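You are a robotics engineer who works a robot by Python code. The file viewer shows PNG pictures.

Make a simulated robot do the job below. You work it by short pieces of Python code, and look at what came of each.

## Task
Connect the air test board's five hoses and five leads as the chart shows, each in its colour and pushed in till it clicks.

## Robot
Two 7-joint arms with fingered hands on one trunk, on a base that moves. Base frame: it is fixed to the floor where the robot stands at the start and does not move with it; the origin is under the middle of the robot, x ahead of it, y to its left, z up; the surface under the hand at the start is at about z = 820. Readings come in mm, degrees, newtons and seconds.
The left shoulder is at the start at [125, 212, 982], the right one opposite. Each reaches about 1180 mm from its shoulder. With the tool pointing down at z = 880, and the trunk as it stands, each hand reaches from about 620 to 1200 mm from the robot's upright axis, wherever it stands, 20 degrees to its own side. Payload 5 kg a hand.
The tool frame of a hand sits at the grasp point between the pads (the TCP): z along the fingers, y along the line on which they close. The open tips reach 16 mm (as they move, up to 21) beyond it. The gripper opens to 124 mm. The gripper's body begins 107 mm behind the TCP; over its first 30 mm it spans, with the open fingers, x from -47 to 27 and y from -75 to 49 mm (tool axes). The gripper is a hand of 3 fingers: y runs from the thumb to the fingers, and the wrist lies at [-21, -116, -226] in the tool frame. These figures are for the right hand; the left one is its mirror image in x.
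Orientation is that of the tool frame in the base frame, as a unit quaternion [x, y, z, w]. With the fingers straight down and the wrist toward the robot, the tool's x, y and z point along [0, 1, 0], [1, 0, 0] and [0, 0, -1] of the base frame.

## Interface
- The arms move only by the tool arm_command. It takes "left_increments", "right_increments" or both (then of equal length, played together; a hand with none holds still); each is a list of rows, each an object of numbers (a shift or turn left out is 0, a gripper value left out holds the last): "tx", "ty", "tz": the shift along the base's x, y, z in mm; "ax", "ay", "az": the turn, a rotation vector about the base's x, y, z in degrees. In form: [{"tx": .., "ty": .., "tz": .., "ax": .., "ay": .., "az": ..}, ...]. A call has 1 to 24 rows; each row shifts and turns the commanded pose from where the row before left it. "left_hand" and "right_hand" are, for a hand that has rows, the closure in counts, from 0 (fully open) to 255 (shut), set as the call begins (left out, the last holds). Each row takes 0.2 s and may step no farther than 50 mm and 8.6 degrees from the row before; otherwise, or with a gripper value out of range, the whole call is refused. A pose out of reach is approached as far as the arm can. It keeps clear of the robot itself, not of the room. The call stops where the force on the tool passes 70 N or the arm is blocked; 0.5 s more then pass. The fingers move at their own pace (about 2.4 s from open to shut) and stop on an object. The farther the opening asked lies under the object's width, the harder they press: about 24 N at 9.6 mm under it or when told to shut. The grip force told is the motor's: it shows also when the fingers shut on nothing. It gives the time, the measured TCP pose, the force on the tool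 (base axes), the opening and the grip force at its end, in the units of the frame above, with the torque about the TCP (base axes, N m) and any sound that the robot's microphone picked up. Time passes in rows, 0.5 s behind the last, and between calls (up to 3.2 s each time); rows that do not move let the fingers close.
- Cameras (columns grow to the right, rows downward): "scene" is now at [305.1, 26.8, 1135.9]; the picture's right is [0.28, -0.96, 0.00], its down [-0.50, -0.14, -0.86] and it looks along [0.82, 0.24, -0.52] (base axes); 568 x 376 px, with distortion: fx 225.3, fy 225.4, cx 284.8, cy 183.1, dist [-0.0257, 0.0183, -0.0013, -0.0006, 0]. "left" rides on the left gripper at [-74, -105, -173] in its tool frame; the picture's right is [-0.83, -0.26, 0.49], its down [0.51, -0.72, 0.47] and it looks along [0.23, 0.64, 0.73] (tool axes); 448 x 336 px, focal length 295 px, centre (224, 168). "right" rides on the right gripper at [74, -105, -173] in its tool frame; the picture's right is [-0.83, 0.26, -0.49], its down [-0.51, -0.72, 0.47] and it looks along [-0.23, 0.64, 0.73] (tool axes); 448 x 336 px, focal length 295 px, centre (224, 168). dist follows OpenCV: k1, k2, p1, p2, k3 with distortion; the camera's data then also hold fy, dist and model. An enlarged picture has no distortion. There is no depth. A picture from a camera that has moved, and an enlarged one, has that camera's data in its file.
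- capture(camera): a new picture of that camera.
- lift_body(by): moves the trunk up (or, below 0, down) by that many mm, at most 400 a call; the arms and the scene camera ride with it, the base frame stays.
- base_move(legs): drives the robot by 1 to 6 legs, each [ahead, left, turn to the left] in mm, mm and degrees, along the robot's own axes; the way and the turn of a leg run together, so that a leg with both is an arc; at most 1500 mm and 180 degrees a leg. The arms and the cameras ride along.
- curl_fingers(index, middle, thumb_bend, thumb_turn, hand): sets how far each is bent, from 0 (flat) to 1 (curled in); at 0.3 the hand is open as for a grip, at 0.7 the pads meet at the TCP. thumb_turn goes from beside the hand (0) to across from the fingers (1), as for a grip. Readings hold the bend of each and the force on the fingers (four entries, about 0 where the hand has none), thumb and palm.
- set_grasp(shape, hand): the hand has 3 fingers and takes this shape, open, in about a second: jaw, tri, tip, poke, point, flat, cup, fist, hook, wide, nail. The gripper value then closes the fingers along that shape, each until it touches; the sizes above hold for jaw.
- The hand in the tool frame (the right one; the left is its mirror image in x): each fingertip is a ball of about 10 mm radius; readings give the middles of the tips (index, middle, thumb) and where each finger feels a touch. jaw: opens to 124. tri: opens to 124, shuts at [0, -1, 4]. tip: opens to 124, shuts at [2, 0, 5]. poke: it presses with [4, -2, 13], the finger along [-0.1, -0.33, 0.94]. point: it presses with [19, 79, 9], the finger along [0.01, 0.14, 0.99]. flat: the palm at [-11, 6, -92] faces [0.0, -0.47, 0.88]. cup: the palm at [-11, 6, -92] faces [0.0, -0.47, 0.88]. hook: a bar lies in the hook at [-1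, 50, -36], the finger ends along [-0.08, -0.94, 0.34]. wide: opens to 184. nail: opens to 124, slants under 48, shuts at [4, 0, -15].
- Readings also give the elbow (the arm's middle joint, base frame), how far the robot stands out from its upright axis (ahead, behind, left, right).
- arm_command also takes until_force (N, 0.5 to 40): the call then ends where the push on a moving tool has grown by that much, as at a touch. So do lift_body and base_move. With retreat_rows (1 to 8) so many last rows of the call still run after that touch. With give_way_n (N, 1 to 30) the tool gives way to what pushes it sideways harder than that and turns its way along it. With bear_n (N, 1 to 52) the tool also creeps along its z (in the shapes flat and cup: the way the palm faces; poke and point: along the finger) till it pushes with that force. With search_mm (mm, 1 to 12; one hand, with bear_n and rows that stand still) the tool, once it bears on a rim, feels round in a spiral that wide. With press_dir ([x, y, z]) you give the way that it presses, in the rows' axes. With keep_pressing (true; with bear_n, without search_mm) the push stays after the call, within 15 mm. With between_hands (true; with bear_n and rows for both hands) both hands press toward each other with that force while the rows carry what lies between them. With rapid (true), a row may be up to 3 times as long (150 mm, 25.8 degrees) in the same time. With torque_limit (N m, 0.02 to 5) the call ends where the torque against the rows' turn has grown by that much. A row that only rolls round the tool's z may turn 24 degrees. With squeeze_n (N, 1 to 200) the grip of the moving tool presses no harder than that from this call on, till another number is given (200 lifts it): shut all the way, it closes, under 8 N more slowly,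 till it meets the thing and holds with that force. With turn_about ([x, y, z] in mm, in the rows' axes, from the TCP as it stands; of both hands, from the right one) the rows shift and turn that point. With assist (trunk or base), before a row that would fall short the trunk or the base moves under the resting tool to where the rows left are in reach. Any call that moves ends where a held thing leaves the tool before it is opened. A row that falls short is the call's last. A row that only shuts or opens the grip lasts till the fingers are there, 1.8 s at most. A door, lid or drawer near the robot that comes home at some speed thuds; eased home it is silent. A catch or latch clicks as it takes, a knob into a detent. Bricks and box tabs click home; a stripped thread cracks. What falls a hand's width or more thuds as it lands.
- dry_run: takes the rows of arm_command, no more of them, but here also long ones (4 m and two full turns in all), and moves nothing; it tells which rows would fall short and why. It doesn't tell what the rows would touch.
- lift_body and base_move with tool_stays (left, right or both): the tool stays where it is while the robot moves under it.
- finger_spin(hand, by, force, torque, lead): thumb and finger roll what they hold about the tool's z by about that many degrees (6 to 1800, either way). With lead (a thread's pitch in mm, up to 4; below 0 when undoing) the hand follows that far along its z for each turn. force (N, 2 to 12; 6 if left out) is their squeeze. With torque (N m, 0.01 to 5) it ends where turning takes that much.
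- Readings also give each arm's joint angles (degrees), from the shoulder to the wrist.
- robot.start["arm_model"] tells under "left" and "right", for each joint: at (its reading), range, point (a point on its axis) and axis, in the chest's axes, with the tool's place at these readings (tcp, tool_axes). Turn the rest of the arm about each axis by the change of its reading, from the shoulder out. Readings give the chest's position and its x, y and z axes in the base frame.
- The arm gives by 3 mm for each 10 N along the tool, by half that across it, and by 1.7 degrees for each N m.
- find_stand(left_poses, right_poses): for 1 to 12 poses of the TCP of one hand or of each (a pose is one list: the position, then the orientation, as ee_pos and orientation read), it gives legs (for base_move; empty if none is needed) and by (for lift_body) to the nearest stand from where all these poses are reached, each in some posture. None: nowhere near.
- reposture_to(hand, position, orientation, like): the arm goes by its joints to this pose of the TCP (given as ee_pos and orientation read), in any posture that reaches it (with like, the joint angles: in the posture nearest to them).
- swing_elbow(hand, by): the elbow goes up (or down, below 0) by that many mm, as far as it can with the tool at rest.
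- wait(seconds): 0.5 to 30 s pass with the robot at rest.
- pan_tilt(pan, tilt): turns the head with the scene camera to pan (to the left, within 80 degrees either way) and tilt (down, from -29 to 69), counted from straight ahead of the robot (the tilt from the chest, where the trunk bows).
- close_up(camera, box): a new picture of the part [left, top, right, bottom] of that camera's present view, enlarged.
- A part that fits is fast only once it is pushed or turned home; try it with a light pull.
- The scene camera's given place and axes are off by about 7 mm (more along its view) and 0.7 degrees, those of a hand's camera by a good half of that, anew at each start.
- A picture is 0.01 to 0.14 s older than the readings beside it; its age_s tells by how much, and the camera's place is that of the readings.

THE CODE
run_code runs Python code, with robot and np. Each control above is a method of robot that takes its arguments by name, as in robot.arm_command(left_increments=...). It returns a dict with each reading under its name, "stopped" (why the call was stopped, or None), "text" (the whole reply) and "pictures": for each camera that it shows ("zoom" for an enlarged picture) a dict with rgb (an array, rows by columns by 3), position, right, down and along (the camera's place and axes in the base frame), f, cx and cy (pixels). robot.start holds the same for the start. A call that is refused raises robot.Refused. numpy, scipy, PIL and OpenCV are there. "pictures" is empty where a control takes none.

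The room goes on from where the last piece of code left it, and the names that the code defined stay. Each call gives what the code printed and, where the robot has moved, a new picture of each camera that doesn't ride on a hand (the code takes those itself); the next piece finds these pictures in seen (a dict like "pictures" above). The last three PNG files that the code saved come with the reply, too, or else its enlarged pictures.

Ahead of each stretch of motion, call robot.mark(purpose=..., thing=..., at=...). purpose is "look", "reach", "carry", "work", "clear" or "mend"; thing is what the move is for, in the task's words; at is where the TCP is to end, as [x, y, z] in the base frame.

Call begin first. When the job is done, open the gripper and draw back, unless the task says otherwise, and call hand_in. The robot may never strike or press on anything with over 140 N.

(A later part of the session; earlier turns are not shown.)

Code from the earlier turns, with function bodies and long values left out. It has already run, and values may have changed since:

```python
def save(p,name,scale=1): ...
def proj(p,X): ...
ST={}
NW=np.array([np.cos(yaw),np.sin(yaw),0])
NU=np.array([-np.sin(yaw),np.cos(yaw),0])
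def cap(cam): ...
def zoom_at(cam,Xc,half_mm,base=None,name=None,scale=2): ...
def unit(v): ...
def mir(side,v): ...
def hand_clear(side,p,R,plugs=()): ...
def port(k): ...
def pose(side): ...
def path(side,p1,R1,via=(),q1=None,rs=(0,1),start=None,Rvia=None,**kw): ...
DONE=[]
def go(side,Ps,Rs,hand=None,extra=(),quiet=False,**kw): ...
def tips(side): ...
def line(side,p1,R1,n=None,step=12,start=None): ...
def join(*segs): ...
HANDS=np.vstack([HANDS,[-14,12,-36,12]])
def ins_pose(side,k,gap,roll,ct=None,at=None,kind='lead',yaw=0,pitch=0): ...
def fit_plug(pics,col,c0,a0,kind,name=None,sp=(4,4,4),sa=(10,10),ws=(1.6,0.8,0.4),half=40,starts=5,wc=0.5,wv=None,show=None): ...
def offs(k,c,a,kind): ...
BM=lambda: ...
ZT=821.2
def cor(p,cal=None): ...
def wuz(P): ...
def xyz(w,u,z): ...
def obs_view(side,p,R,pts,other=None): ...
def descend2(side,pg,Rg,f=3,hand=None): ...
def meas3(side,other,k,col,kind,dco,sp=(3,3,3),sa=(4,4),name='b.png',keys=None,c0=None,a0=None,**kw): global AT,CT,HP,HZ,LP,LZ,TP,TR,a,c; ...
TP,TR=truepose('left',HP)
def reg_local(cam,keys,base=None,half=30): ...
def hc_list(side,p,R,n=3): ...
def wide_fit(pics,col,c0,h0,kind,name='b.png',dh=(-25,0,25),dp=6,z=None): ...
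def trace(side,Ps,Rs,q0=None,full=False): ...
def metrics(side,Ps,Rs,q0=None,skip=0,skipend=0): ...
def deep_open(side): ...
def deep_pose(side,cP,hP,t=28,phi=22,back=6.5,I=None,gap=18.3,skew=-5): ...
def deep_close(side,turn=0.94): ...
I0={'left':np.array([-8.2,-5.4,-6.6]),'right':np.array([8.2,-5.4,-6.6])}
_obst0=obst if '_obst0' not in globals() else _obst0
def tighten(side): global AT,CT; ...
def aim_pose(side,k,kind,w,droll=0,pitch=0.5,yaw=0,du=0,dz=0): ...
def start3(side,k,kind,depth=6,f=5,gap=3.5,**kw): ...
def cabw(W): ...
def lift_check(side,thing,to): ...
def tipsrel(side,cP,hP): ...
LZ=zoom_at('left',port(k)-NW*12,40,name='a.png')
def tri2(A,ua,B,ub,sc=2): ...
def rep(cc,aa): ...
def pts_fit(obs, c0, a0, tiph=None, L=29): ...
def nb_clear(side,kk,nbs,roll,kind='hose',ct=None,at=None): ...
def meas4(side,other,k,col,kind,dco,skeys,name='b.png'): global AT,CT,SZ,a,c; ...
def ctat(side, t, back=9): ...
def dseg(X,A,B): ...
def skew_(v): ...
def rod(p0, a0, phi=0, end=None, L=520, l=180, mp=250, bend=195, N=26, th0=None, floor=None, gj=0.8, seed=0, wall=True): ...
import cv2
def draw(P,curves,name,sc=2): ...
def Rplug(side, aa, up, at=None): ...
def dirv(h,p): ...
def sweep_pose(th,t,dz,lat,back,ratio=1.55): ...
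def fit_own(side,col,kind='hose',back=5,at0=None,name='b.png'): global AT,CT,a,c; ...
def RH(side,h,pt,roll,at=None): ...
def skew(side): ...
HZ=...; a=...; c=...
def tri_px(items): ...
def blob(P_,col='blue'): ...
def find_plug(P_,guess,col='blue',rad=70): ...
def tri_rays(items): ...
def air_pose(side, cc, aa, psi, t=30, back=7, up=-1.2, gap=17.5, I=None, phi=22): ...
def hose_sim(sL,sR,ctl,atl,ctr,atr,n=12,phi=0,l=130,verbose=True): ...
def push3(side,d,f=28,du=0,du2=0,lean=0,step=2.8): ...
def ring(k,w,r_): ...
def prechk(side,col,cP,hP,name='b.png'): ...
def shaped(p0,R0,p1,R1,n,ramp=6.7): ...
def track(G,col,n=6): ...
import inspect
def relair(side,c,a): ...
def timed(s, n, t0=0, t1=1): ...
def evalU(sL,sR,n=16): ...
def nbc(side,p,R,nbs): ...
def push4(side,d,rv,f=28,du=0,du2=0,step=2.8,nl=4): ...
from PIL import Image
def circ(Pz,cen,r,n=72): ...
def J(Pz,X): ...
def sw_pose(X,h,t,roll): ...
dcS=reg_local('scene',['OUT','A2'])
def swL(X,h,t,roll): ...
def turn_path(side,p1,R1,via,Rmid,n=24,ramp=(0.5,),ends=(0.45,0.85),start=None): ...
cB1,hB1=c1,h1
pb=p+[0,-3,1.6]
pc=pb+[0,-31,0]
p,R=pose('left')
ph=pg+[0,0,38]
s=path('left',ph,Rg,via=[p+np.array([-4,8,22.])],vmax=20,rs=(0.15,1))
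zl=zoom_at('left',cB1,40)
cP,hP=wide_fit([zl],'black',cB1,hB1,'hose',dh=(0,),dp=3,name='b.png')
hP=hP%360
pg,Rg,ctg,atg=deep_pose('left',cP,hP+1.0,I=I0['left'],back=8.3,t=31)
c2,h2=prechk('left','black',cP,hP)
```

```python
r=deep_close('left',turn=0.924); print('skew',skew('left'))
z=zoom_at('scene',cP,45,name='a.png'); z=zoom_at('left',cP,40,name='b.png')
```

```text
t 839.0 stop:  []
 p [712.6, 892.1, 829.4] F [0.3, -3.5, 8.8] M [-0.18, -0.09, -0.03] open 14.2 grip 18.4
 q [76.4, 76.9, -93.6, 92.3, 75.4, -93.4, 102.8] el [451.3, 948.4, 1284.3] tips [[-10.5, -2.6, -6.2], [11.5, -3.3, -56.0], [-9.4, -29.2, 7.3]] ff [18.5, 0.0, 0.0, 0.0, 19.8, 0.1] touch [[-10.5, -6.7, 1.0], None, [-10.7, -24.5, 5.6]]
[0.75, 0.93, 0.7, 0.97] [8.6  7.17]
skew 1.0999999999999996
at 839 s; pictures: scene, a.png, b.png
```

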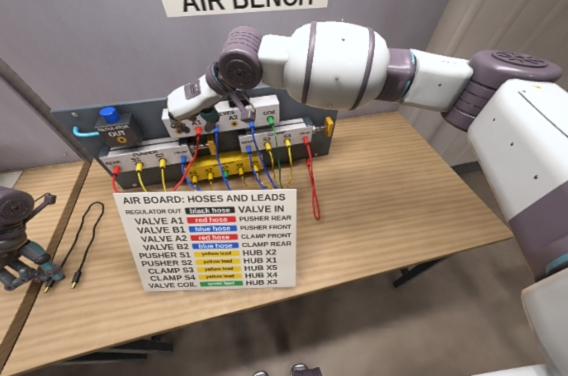

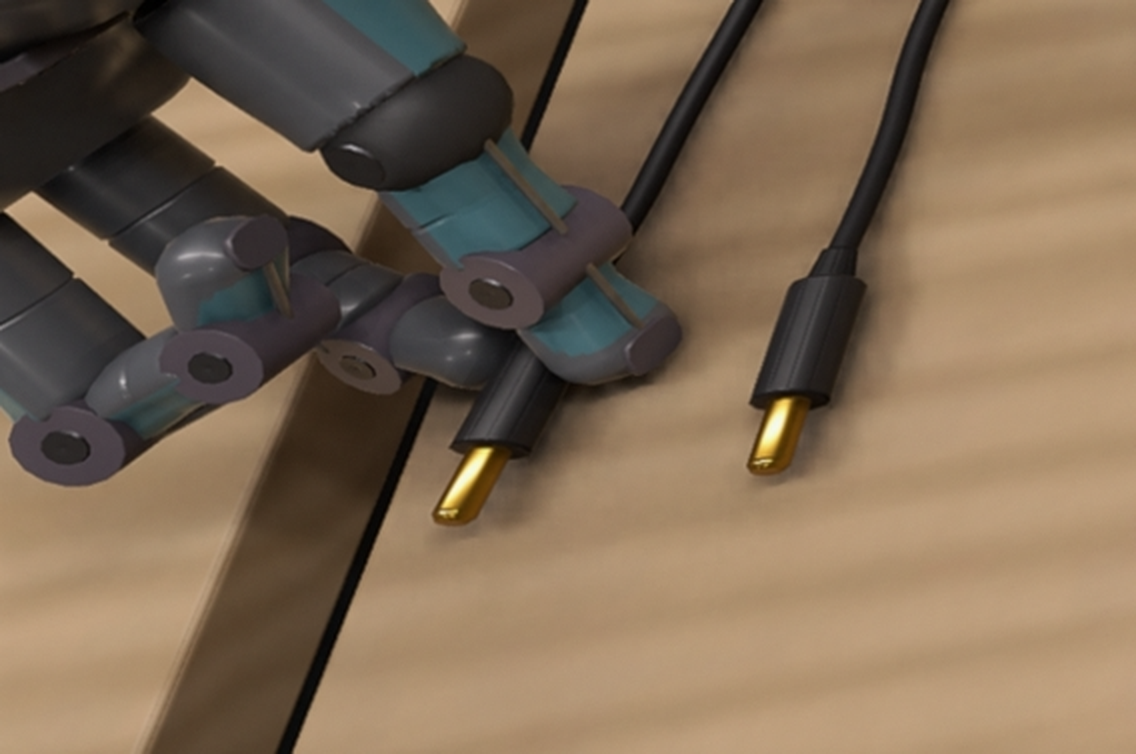

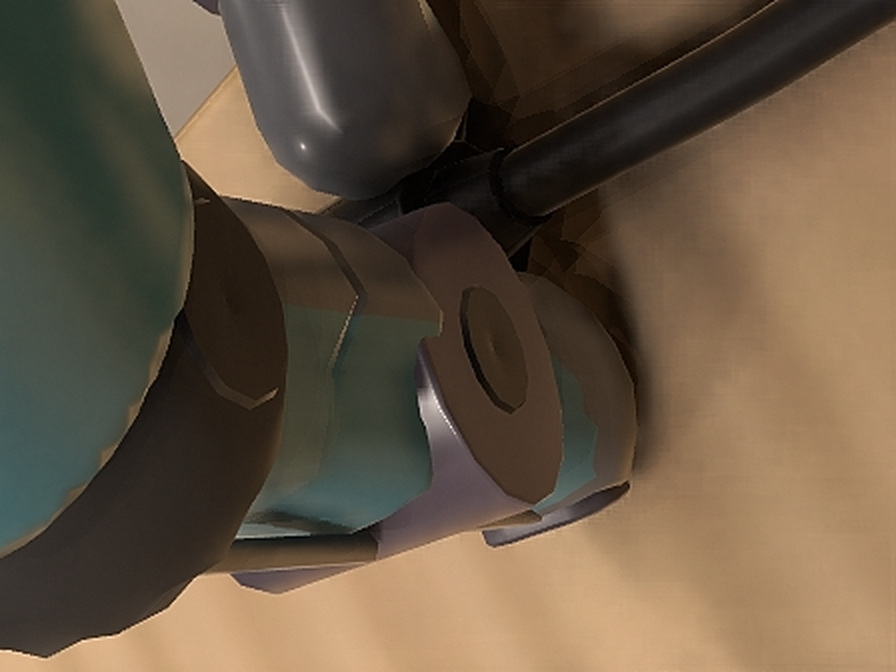

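```python
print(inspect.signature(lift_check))
p,R=pose('left')
robot.mark(purpose='carry',thing='black hose to REGULATOR OUT',at=[float(x) for x in (port('OUT')-NW*45).round()])
r=go('left',*line('left',p+[0,0,18],R,4)); print('skew',skew('left'))
p,R=pose('left'); tc=r['left_touch']; mid=(np.array(tc[0])+np.array(tc[2]))/2
at0=unit(np.array([0.86,0.1,0.5])); ct0=mid+at0*9
Zs=zoom_at('scene',p+R@ct0,45); Zs['dc']=dcS; Zl=zoom_at('left',p+R@ct0,45)
cq,aq=fit_plug([Zs,Zl],'black',p+R@ct0,R@at0,'hose','b.png',sp=(3,3,3),sa=(8,8)); CT,AT=R.T@(cq-p),R.T@aq; print(CT,AT,relair('left',cq,aq))
```

```text
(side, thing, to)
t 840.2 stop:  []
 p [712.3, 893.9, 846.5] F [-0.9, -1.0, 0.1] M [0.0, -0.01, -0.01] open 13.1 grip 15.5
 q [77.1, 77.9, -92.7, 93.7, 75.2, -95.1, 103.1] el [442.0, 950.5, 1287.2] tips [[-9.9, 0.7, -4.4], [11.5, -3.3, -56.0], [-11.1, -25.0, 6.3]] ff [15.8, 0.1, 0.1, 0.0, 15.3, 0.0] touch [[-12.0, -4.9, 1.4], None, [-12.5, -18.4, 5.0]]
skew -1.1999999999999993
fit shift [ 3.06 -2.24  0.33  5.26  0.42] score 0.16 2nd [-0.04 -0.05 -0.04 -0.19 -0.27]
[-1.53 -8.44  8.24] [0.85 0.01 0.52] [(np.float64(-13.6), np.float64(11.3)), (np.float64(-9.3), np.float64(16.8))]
at 840 s; pictures: scene, b.png
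```

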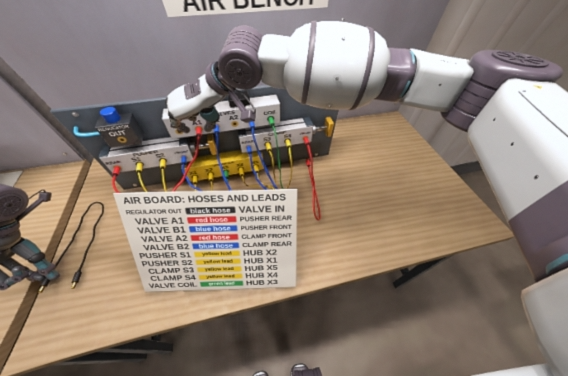

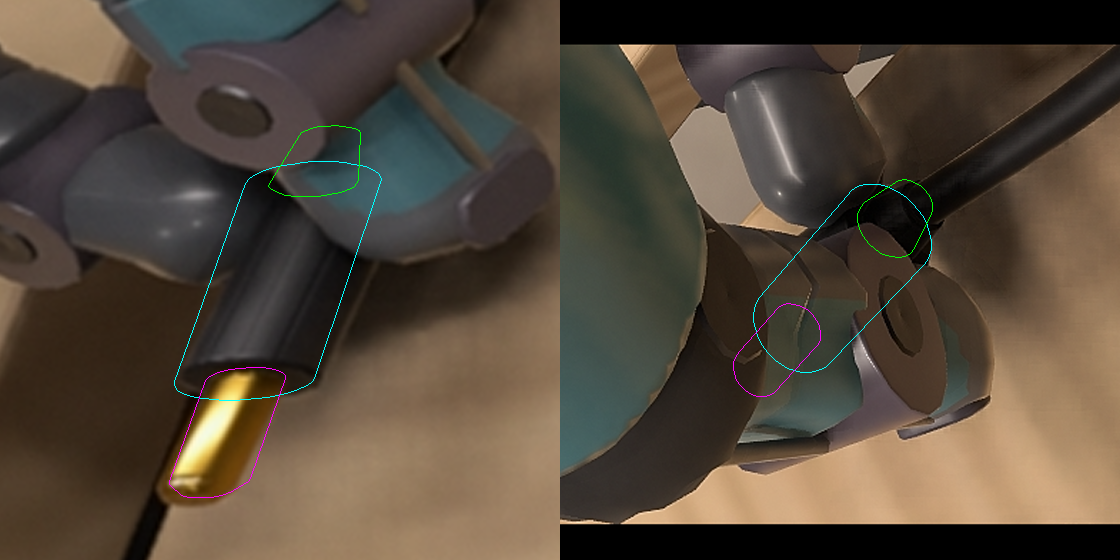

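```python
CT=np.array([-3.5,-11.5,7.5]); AT=unit(np.array([0.86,0.06,0.5])); side='left'; k='OUT'
for roll in (0,6,12):
    p1,R1=ins_pose('left','OUT',18,roll,kind='hose'); p3,R3=ins_pose('left','OUT',-15,roll,kind='hose')
    pm,Rm=swL([810,835,1000],88,30,-10)
    s=turn_path('left',p1,R1,[np.array([750,880,935.]),np.array([830,790,1050.]),xyz(-75,585,1098)],Rm); m=metrics('left',*s); trace('left',*s)
    print(roll,hc_list('left',p3,R3),metrics('left',*line('left',p3,R3,3,start=(p1,R1)),m['q'])['mend'])
print(obs_view('right',*pose('right'),[port('OUT')-NW*20],other=(p1,R1)) if False else obs_view('right',*pose('right'),[port('OUT')-NW*20]))
CL=p3+mir('left',HANDS[:,:3])@R3.T; pr,Rr=pose('right'); CR_=pr+HANDS[:,:3]@Rr.T
print('hands',(np.linalg.norm(CL[:,None]-CR_,axis=-1)-HANDS[:,3][:,None]-HANDS[:,3]).min())
```

```text
deg/row 7.88
n 24 {'table': (23, 12, 'r0'), 'board': (37, 13, 'r22'), 'margin': (16, 4, 'r14'), 'self': (42, 0, 'r24')} dq 15 q [ 93.  79. -85. 114. 101. -40. -64.]
0 [(13, 6.9), (17, 9.2), (11, 21.1)] 34.99704204335961
deg/row 7.92
n 24 {'table': (23, 12, 'r0'), 'board': (37, 13, 'r22'), 'margin': (16, 4, 'r14'), 'self': (45, 0, 'r24')} dq 17 q [ 91.  80. -84. 113. 111. -36. -71.]
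6 [(13, 5.3), (17, 9.2), (12, 20.9)] 36.37559878839065
deg/row 7.98
n 24 {'table': (23, 12, 'r0'), 'board': (38, 13, 'r22'), 'margin': (15, 4, 'r15'), 'self': (47, 0, 'r24')} dq 19 q [ 88.  81. -83. 111. 123. -33. -81.]
12 [(13, 6.2), (17, 9.2), (12, 20.2)] 37.875661209311446
[(238, 114, 'occ19', 'd404', 'az62', 'el-21')]
hands 110.35314754053982
at 840 s; pictures: none, as the robot has not moved
```

```python
p1,R1=ins_pose('left','OUT',18,4,kind='hose')
s=turn_path('left',p1,R1,[np.array([745,882,935.]),np.array([825,795,1050.]),xyz(-80,590,1098)],Rm); trace('left',*s)
r=go('left',*s); print('skew',skew('left'))
dcR=reg_local('right',['OUT','IN'])
save(cap('right'),'a.png',2); save(cap('left'),'c.png',2)
```

```text
deg/row 7.91
n 24 {'table': (23, 12, 'r0'), 'board': (37, 13, 'r23'), 'margin': (15, 4, 'r15'), 'self': (44, 0, 'r24')} dq 16 q [ 91.  79. -84. 113. 108. -37. -68.]
t 845.4 stop:  []
 p [941.9, 622.9, 1092.6] F [0.5, 0.1, -0.5] M [0.01, -0.02, 0.01] open 13.0 grip 14.7
 q [91.3, 79.7, -84.4, 113.2, 108.0, -36.7, -69.3] el [442.1, 955.5, 1325.4] tips [[-9.9, 0.7, -4.4], [11.5, -3.3, -56.0], [-11.1, -25.0, 6.3]] ff [15.6, 0.0, 0.0, 0.0, 15.0, 0.1] touch [[-13.1, -4.1, 2.1], None, [-11.6, -18.2, 4.5]]
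skew -1.1999999999999993
reg right ['OUT', 'IN'] [ 0.25 -0.97  0.69  0.03  0.   -0.01] rms 0.21
at 846 s; pictures: scene, a.png, c.png
```

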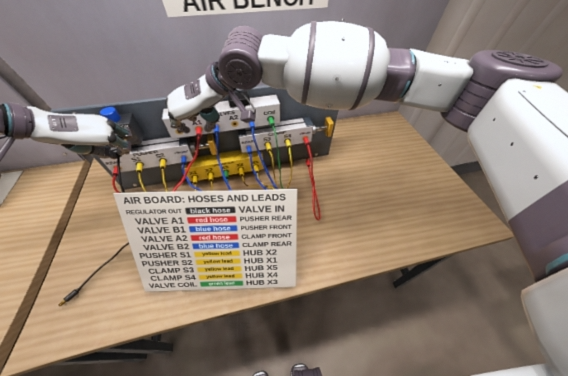

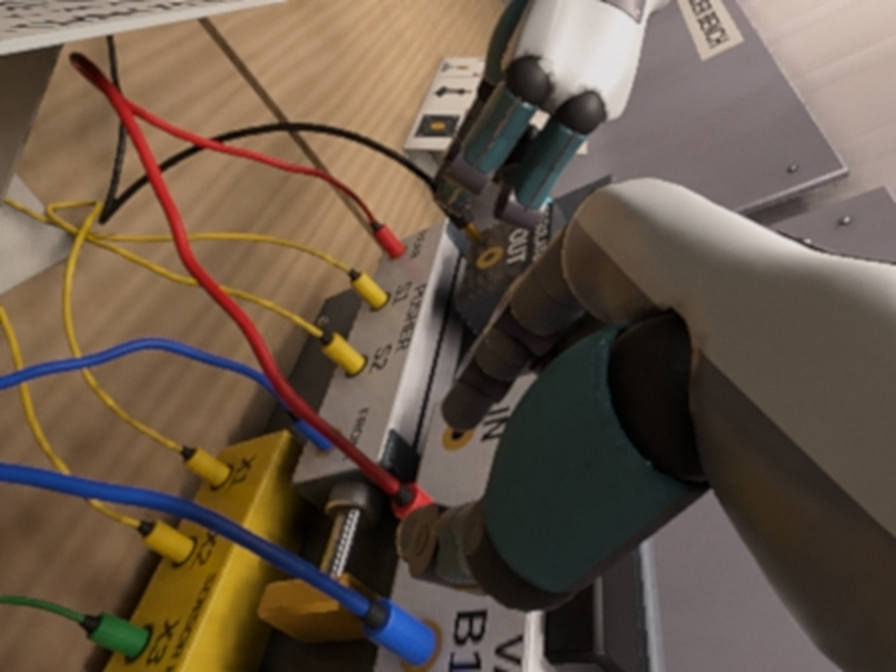

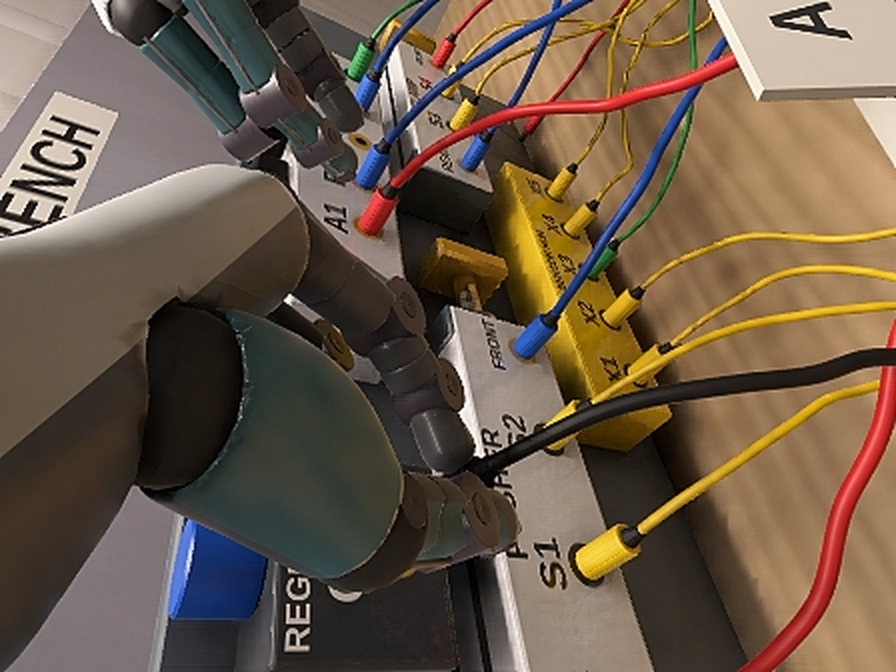

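```python
meas3('left','right','OUT','black','hose',dcR,name='b.png',keys=['A2'],sp=(3,3,3),sa=(6,6))
def gam(P,name,g=0.55,sc=2):
    im=(255*(P['rgb']/255.)**g).astype(np.uint8); Image.fromarray(cv2.resize(im,None,fx=sc,fy=sc,interpolation=cv2.INTER_CUBIC)).save(name)
ZR=zoom_at('right',port('OUT')-NW*22,25); gam(ZR,'a.png')
ZS=zoom_at('scene',port('OUT')-NW*30,40); gam(ZS,'c.png')
```

```text
reg left ['A2'] [ 0.6  -0.64 -0.11  0.08  0.06  0.03] rms 0.08
true-read [-0.95 -0.62 -0.48]
fit shift [ 2.33 -3.95 -1.19 -5.57  7.45] score 0.30 2nd [ 0.01 -0.01 -0.    0.3  -0.13]
tip-port: w -18.49 u -5.87 z 2.99 axis yaw -5.9 pitch 8.0
CT [-2.49 -7.56  9.94] AT [0.91 0.17 0.39]
at 846 s; pictures: b.png, a.png, c.png
```

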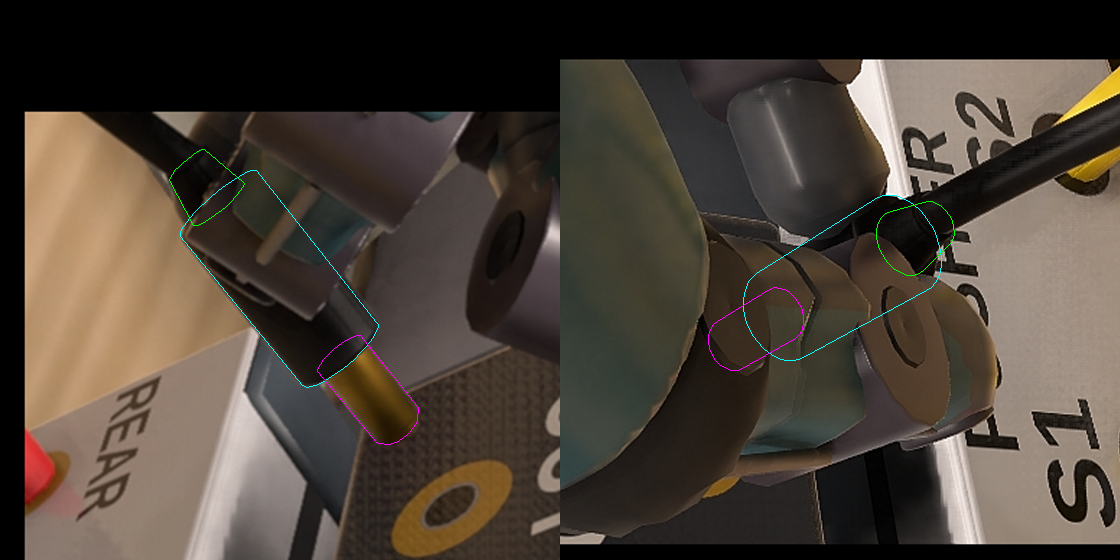

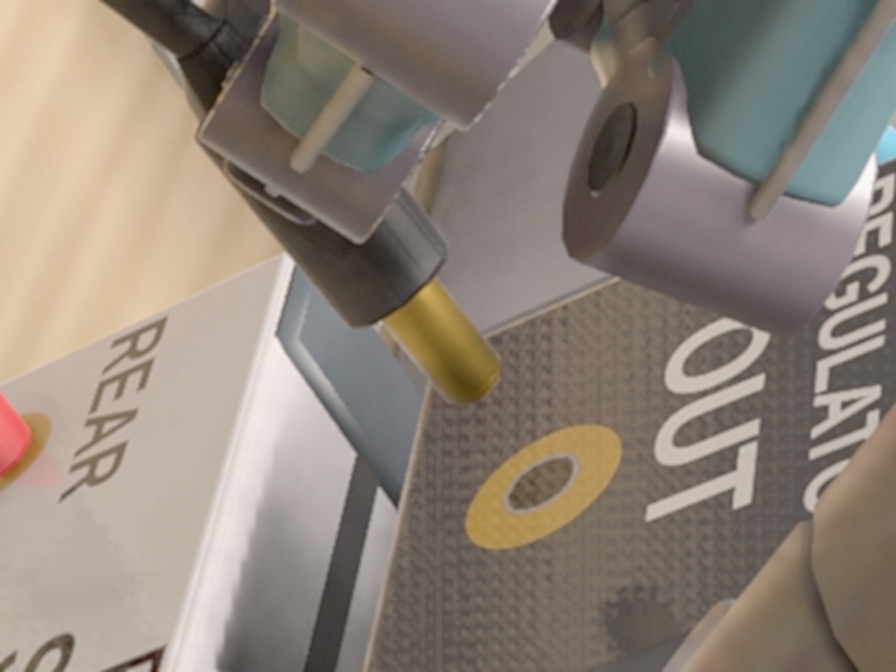

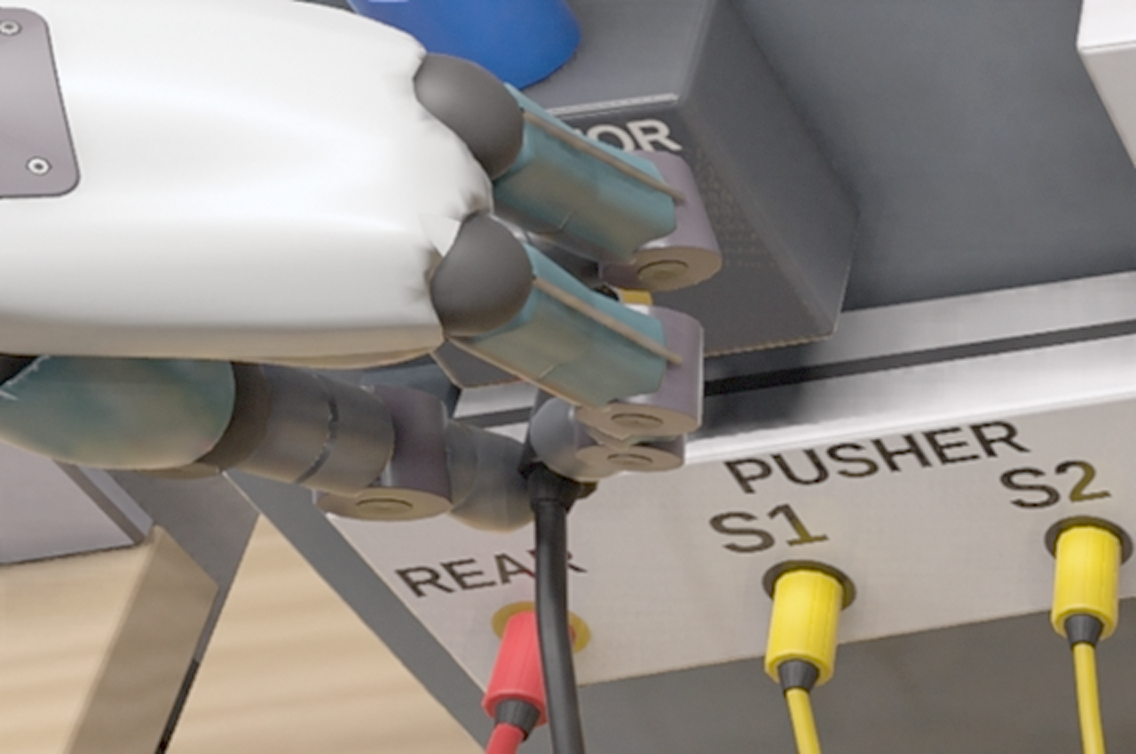

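```python
SZ=zoom_at('scene',c,45); dcS=reg_local('scene',['A2']); SZ['dc']=dcS
c_,a_=fit_plug([LZ,HZ,SZ],'black',c,a,'hose','b.png',sp=(3,3,3),sa=(5,4)); offs('OUT',c_,a_,'hose')
im=np.array(Image.open('b.png').convert('RGB')); Image.fromarray((255*(im/255.)**0.55).astype(np.uint8)).save('b.png')
```

```text
reg scene ['A2'] [-0.    0.03  0.01 -0.01 -0.   -0.  ] rms 0.00
fit shift [-0.03 -0.17  0.06 -1.6   0.96] score 0.25 2nd [ 0.06  0.04  0.02 -0.34 -0.06]
tip-port: w -18.71 u -6.83 z 3.52 axis yaw -7.5 pitch 8.9
at 846 s; pictures: b.png
```

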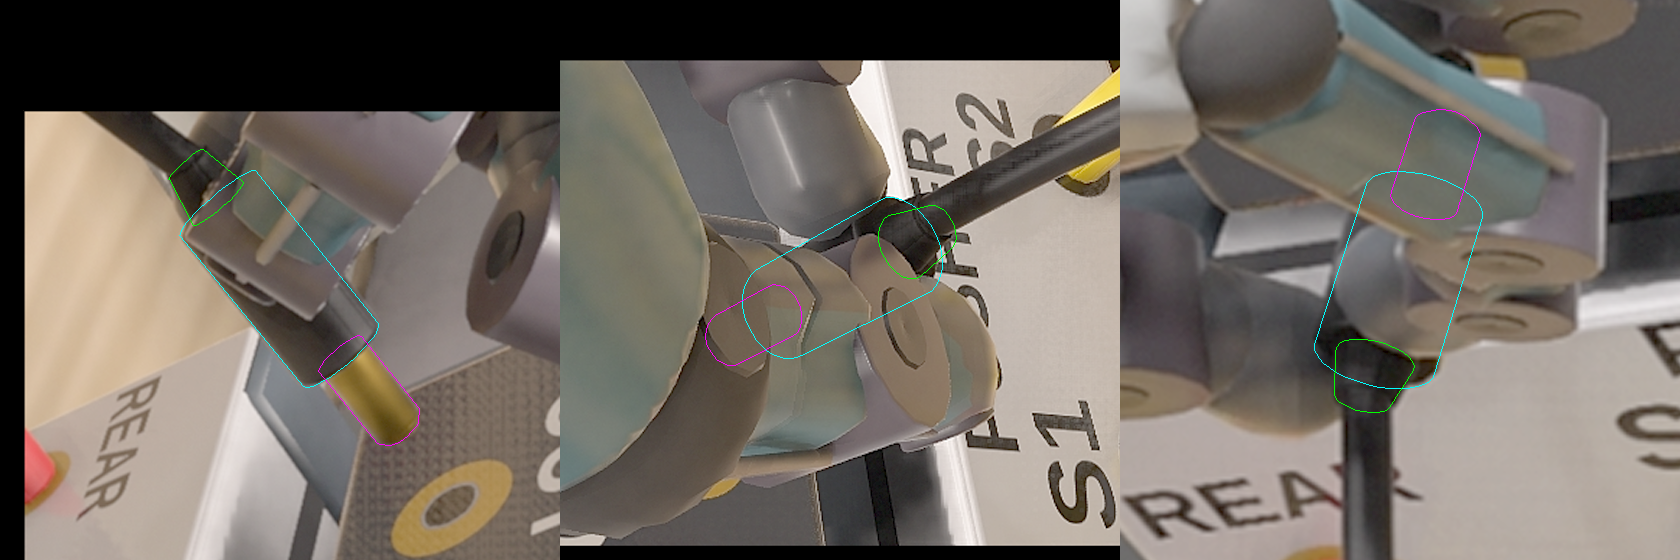

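```python
c=(c+c_)/2; a=unit(a+a_); CT,AT=TR.T@(c-TP),TR.T@a
for pitch in (1,3):
  for yaw in (0,-2):
    for droll in (-6,0,8,16):
        pa,Ra=aim_pose('left','OUT','hose',15,droll=droll,pitch=pitch,yaw=yaw)
        print(pitch,yaw,droll,hc_list('left',pa,Ra))
```

```text
1 0 -6 [(13, -1.8), (17, 3.8), (12, 14.4)]
1 0 0 [(13, -3.7), (17, 3.8), (12, 13.2)]
1 0 8 [(13, -1.0), (17, 3.9), (7, 11.4)]
1 0 16 [(13, 0.7), (17, 4.0), (7, 11.0)]
1 -2 -6 [(13, -0.9), (17, 4.5), (12, 15.6)]
1 -2 0 [(13, -2.6), (17, 4.3), (12, 14.4)]
1 -2 8 [(13, -0.2), (17, 4.2), (7, 12.1)]
1 -2 16 [(13, 1.5), (17, 4.0), (7, 11.5)]
3 0 -6 [(13, -0.5), (17, 5.5), (12, 15.6)]
3 0 0 [(13, -2.3), (17, 5.6), (12, 14.5)]
3 0 8 [(13, 0.1), (17, 5.6), (12, 14.1)]
3 0 16 [(13, 2.9), (17, 5.7), (7, 13.8)]
3 -2 -6 [(13, 0.4), (17, 6.1), (12, 16.7)]
3 -2 0 [(13, -1.0), (17, 6.0), (12, 15.8)]
3 -2 8 [(13, 1.0), (17, 5.9), (7, 14.8)]
3 -2 16 [(13, 3.6), (17, 5.7), (7, 14.4)]
at 846 s; pictures: none, as the robot has not moved
```

```python
for droll in (-20,-14,16,22,28,34,40):
    pa,Ra=aim_pose('left','OUT','hose',15,droll=droll,pitch=2,yaw=-0.5)
    m=metrics('left',*line('left',pa,Ra,8))
    C=pa+mir('left',HANDS[:,:3])@Ra.T
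    print(droll,hc_list('left',pa,Ra),round(m['mend']),m['q'].round(),wuz(C[13]).round(),wuz(C[7]).round(),hand_clear('left',pa,Ra,DONE)['plugs'])
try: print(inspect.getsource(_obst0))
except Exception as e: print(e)
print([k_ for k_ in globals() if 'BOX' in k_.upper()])
```

```text
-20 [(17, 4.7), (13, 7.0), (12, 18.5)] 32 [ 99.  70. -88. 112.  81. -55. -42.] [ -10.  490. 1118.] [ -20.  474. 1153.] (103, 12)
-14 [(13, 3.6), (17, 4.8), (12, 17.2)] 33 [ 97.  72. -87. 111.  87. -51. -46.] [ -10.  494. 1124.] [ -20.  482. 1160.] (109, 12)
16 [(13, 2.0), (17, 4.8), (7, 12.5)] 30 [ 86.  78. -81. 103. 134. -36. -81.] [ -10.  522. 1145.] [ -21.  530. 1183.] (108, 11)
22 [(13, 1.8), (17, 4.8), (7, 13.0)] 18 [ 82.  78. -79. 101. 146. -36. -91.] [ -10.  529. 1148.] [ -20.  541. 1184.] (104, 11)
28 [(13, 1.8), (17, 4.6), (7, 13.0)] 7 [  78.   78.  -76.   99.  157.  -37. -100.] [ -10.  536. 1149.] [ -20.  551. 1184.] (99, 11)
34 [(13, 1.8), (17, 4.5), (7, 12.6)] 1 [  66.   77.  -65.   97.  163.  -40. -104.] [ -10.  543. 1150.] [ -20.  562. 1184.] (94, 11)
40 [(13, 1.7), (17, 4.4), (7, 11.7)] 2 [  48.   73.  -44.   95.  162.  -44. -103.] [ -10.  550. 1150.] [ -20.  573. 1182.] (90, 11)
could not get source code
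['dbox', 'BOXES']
at 846 s; pictures: none, as the robot has not moved
```

```python
pa,Ra=aim_pose('left','OUT','hose',-5,droll=-18,pitch=1.5,yaw=-0.5)
robot.mark(purpose='carry',thing='black hose to REGULATOR OUT',at=[float(x) for x in pa.round()])
r=go('left',*line('left',pa,Ra,5,start=(TP,TR)),until_force=5); print(skew('left'))
dcR=reg_local('right',['OUT','IN'])
meas3('left','right','OUT','black','hose',dcR,name='b.png',keys=['A2'],sp=(2,2,2),sa=(3,3))
SZ=zoom_at('scene',c,45); SZ['dc']=reg_local('scene',['A2'])
c_,a_=fit_plug([LZ,HZ,SZ],'black',c,a,'hose','b.png',sp=(3,3,3),sa=(4,4)); offs('OUT',c_,a_,'hose')
im=np.array(Image.open('b.png').convert('RGB')); Image.fromarray((255*(im/255.)**0.55).astype(np.uint8)).save('b.png')
```

```text
t 847.4 stop:  []
 p [958.1, 622.8, 1089.7] F [-0.6, 0.6, 0.3] M [0.01, -0.02, -0.01] open 13.0 grip 15.5
 q [97.4, 71.4, -86.3, 113.5, 82.1, -55.0, -41.9] el [510.7, 936.6, 1334.1] tips [[-9.9, 0.7, -4.4], [11.5, -3.3, -56.0], [-11.1, -25.0, 6.3]] ff [15.8, 0.0, 0.0, 0.1, 14.9, 0.1] touch [[-13.7, -4.4, 1.9], None, [-12.3, -17.0, 5.6]]
-1.1999999999999993
reg right ['IN'] [ 0.13 -0.87  0.13  0.07  0.01 -0.  ] rms 0.07
reg left [] [0. 0. 0. 0. 0. 0.] 
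true-read [0. 0. 0.]
fit shift [ 0.57  0.13 -0.53  3.18  4.31] score 0.14 2nd [-0.28  1.14 -0.52  5.48 -3.08]
tip-port: w -2.66 u 0.69 z 1.26 axis yaw 2.8 pitch 5.5
CT [-2.2  -7.38 10.63] AT [0.94 0.11 0.33]
reg scene ['A2'] [-0.02  0.04  0.01 -0.01 -0.   -0.  ] rms 0.01
fit shift [-0.74  2.15  0.29  2.05 -4.33] score 0.15 2nd [ 1.35  0.28 -1.07  3.3   0.24]
tip-port: w -3.47 u 3.83 z -0.71 axis yaw 4.8 pitch 1.2
at 848 s; pictures: scene, b.png
```

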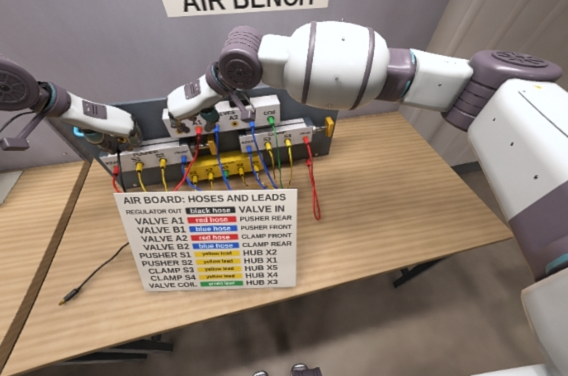

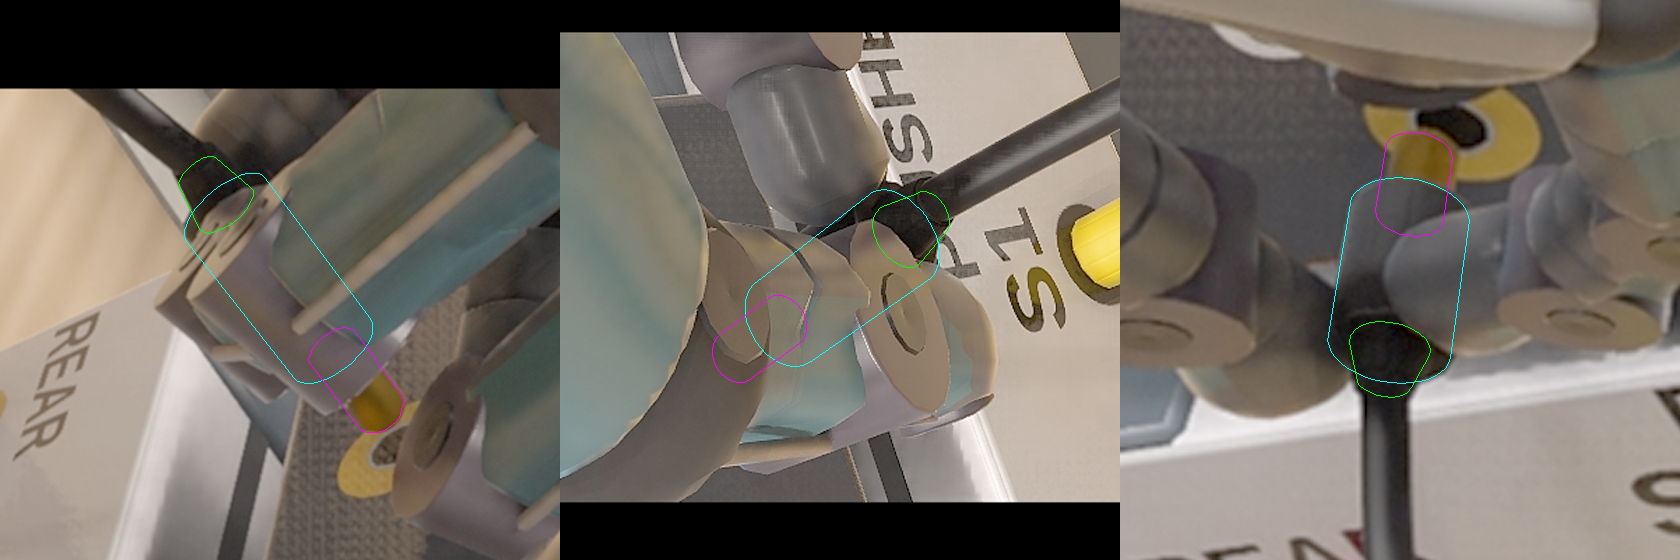

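```python
ZR=zoom_at('right',port('OUT')-NW*12,12); ZS=zoom_at('scene',port('OUT')-NW*18,12)
def cropz(P,X,half,name,sc=6,g=0.6):
    uv=proj(cor(P),X)[0]; x0,y0=int(uv[0]-half),int(uv[1]-half); im=Image.fromarray((255*(P['rgb']/255.)**g).astype(np.uint8)).crop((x0,y0,x0+2*half,y0+2*half)).resize((2*half*sc,2*half*sc),Image.BICUBIC); im.save(name); return x0,y0,sc
oR=cropz(ZR,port('OUT')-NW*22,95,'a.png',5); oS=cropz(ZS,port('OUT')-NW*22,45,'b.png',10)
print(oR,oS,J(ZR,port('OUT')),J(ZS,port('OUT')))
```

```text
(108, 43, 5) (237, 148, 10) [[ 2.07  0.44  3.65]
 [ 3.09 -2.49 -1.5 ]] [[ 0.42 -2.31 -1.19]
 [-1.38  0.32 -1.64]]
at 848 s; pictures: a.png, b.png
```

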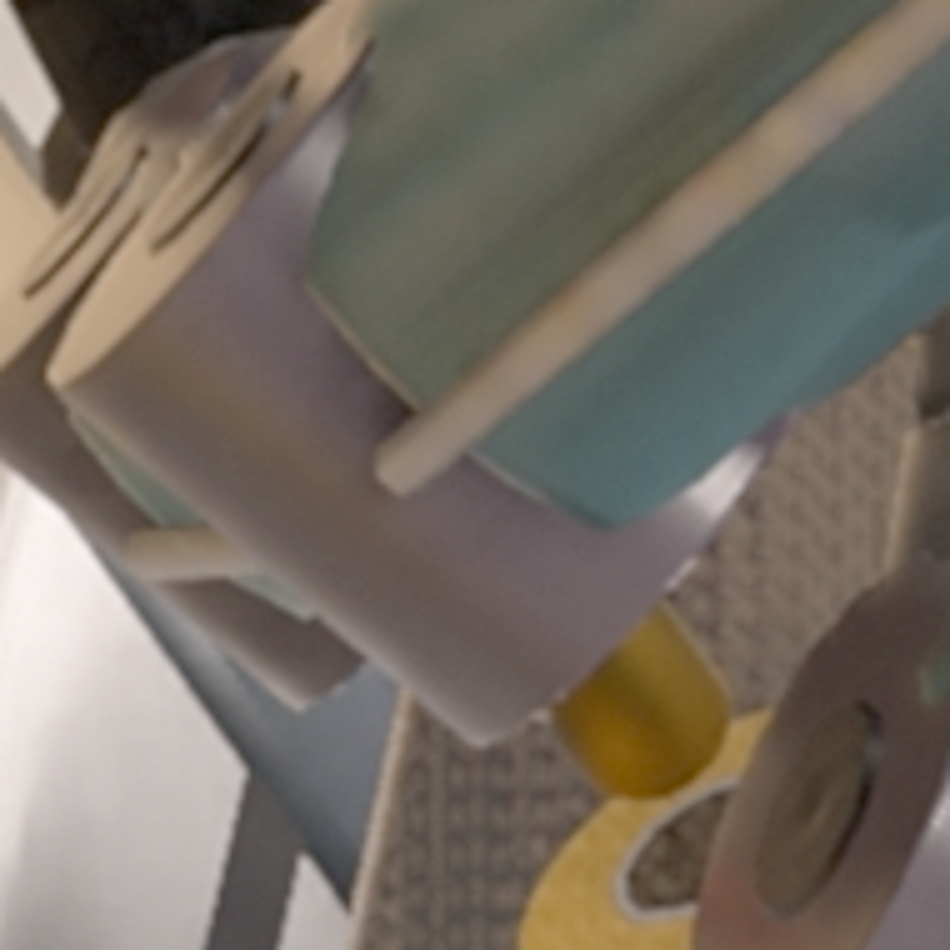

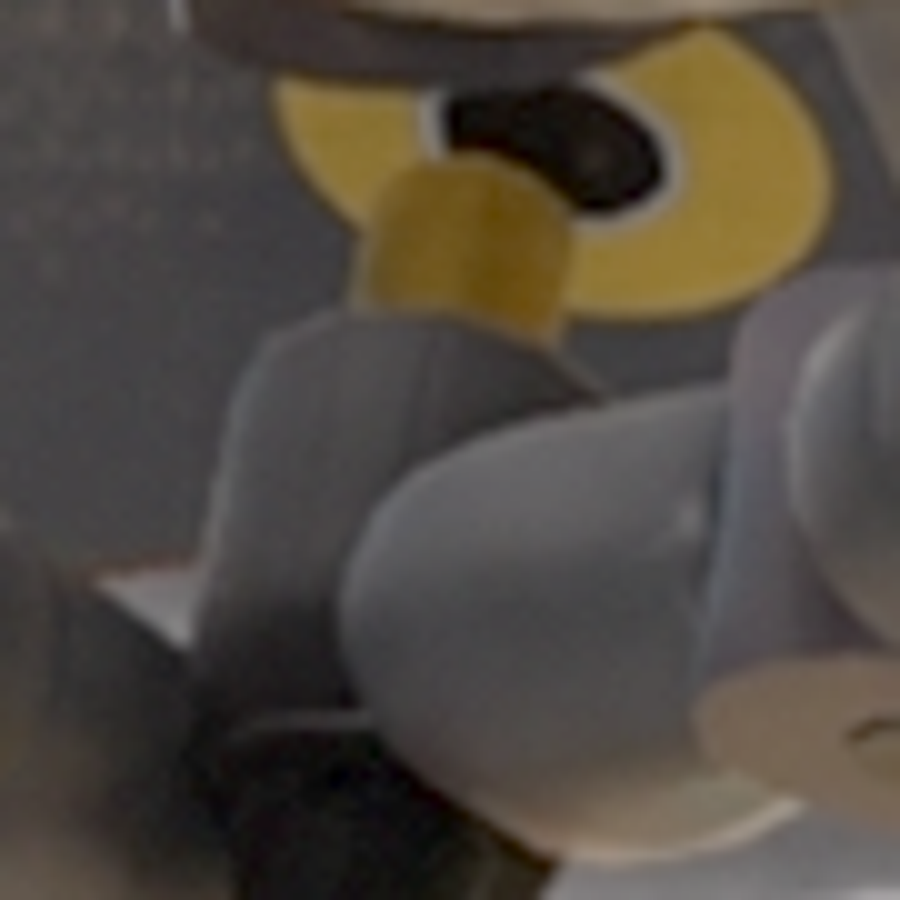

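```python
JR=J(ZR,port('OUT')); JS=J(ZS,port('OUT'))
A=np.vstack([JS/0.5,JR/1.0]); b=np.r_[np.array([-7.9,7.1])/0.5,np.array([-7.6,-20.4])/1.0]
x=np.linalg.lstsq(A,b,rcond=None)[0]; print(x,A@x-b)
# refit with the tip pinned, after registering the scene view on the hole itself
ZS2=zoom_at('scene',c,45); ZR2=zoom_at('right',c,45)
def reg_px(P,X,uv):
    # shift a copy's centre so X projects at uv
    P=dict(P); d=np.array(uv)-proj(cor(P),X)[0]; return d
print(reg_px(ZS,port('OUT'),(237+55.3-0.45,148+14.3-0.45)),reg_px(ZR,port('OUT'),(108+702/5-0.4,43+848/5-0.4)))
for yaw in (0,3,6):
    aa=unit(NW+NU*np.tan(np.radians(yaw))+[0,0,0.03]); tip=port('OUT')+BM()@x
    print(yaw,[( (proj(cor(ZS),tip-aa*s_)[0]-proj(cor(ZS),port('OUT'))[0])*10+[553,143]).round() for s_ in (15,43,51)])
_=cropz(ZS,port('OUT')-NW*40,45,'b.png',10); print(_)
```

```text
[-4.51  2.58  0.06] [-0.06 -0.34 -0.36 -0.04]
[ 0.35 -0.26] [-2.1   4.11]
0 [array([413., 432.]), array([296., 857.]), array([262., 983.])]
3 [array([432., 429.]), array([351., 848.]), array([327., 972.])]
6 [array([450., 425.]), array([406., 838.]), array([393., 959.])]
(228, 174, 10)
at 848 s; pictures: b.png
```

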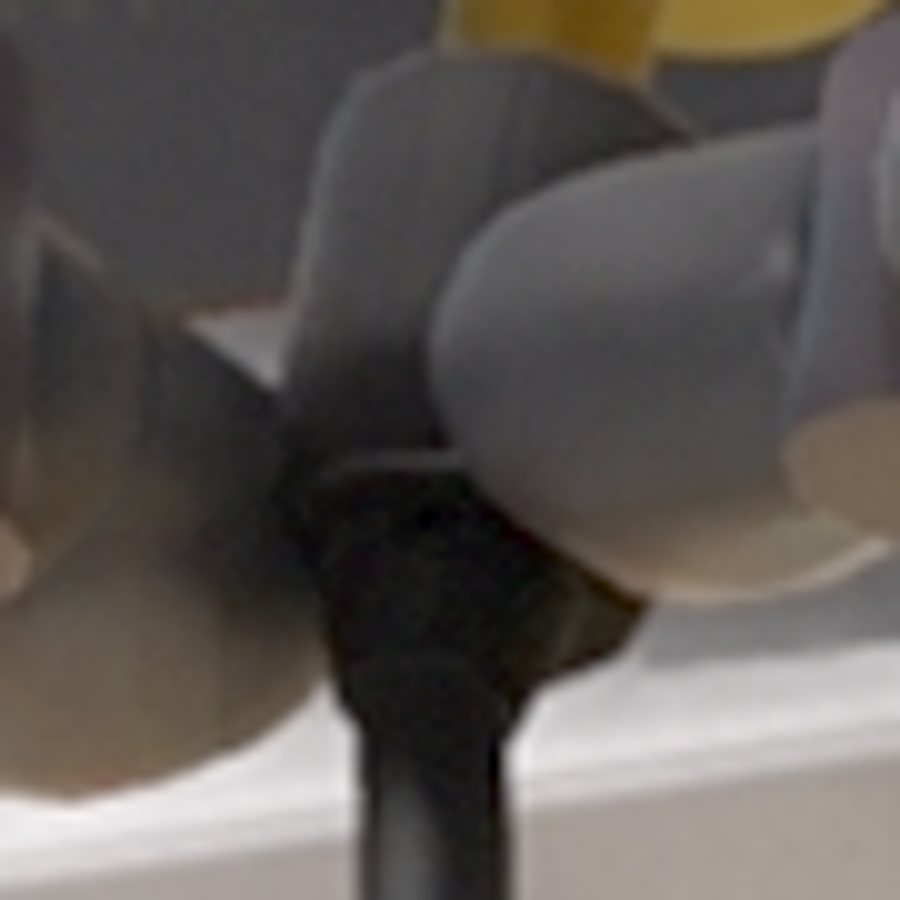

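```python
a=unit(NW+NU*np.tan(np.radians(3.7))+[0,0,0.03]); c=port('OUT')+BM()@x-a*29; TP,TR=pose('left'); CT,AT=TR.T@(c-TP),TR.T@a; print(CT,AT)
print(hc_list('left',*aim_pose('left','OUT','hose',15,pitch=1.8,yaw=0.5)))
r=start3('left','OUT','hose',depth=9,f=4.5,gap=3.0,pitch=1.8,yaw=0.5)
ZR=zoom_at('right',port('OUT')-NW*12,12); ZS=zoom_at('scene',port('OUT')-NW*18,12)
oR=cropz(ZR,port('OUT')-NW*16,95,'a.png',5); oS=cropz(ZS,port('OUT')-NW*22,55,'b.png',8)
```

```text
[-3.53 -9.26  9.61] [0.91 0.11 0.39]
[(17, 4.5), (13, 8.7), (12, 20.2)]
t 850.8 stop: stopped in row 9 (left hand): the force on the tool changed by as much as was asked; the commanded pose now lies on the row's line, as far along as the tool got []
 p [968.5, 624.4, 1089.3] F [1.5, 0.0, -0.8] M [0.0, 0.0, -0.02] open 12.8 grip 15.1
 q [97.0, 70.7, -85.7, 111.6, 84.7, -54.8, -46.9] el [513.0, 933.6, 1328.3] tips [[-11.2, 1.4, -3.9], [11.5, -3.3, -56.0], [-11.1, -25.0, 6.3]] ff [15.7, 0.0, 0.0, 0.0, 14.5, 0.1] touch [[-12.2, -3.8, 2.1], None, [-12.0, -17.3, 4.3]]
 F [ 1.49 -0.14 -0.8 ]
at 851 s; pictures: scene, a.png, b.png
```

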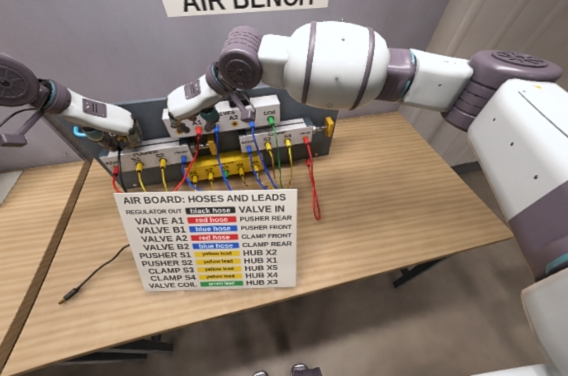

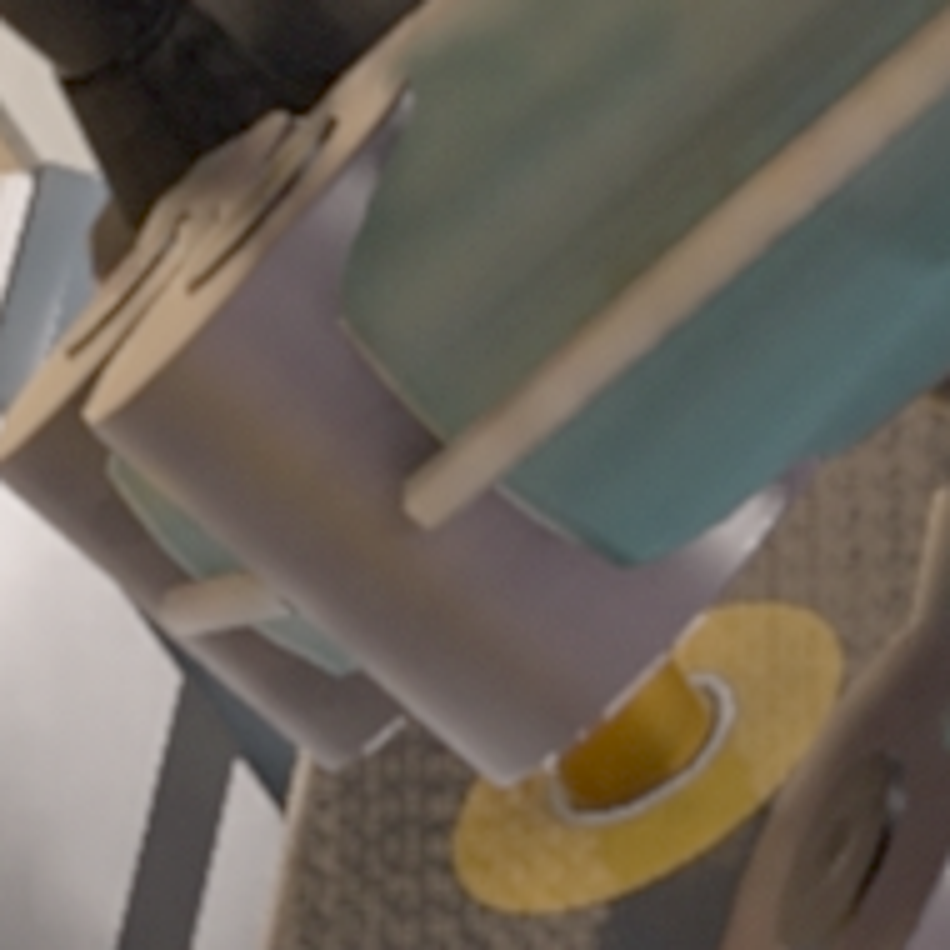

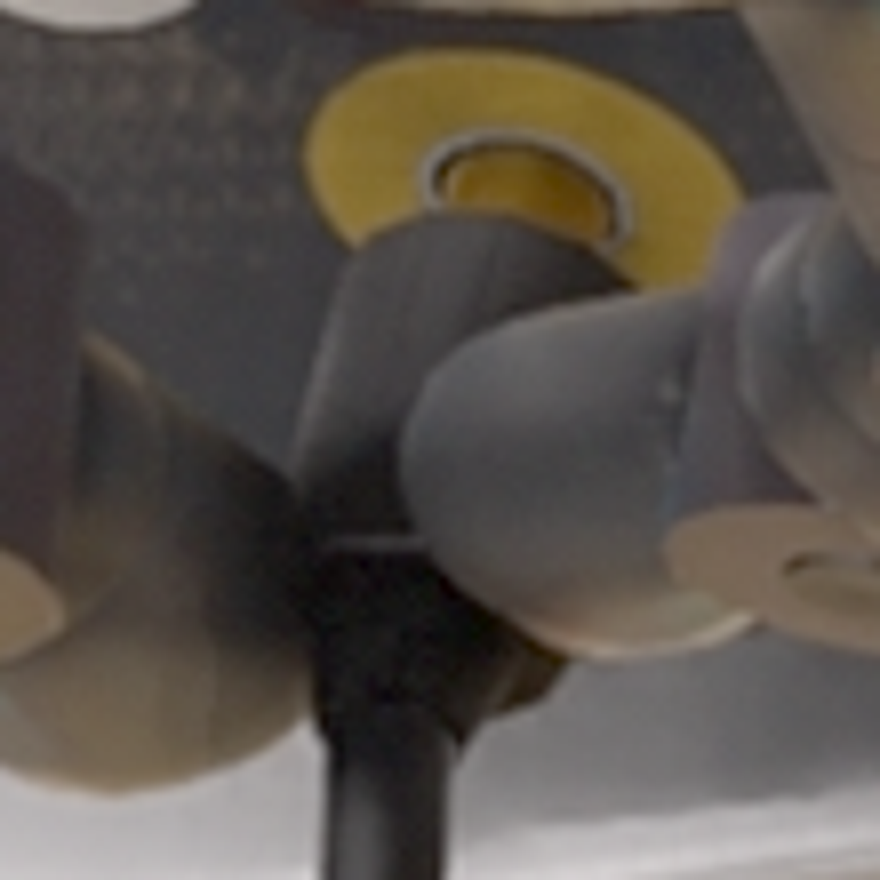

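```python
r=tighten('left'); print(skew('left'),np.array(r['left_force'])@BM(),r['left_bend'])
ZS=zoom_at('scene',port('OUT')-NW*18,12); oS=cropz(ZS,port('OUT')-NW*22,55,'b.png',8)
```

```text
t 851.6 stop:  []
 p [968.8, 624.6, 1089.2] F [1.8, 1.2, -0.3] M [0.02, -0.01, 0.01] open 12.3 grip 19.5
 q [97.0, 70.7, -85.7, 111.6, 84.7, -54.8, -46.9] el [513.0, 933.6, 1328.3] tips [[-12.8, 3.5, -4.2], [11.5, -3.3, -56.0], [-12.2, -22.6, 5.5]] ff [20.1, 0.0, 0.0, 0.1, 19.5, 0.0] touch [[-14.2, -2.2, 2.4], None, [-12.4, -14.3, 5.1]]
0.6000000000000014 [ 1.9   1.03 -0.3 ] [0.74, 0.93, 0.7, 0.96]
at 852 s; pictures: scene, b.png
```

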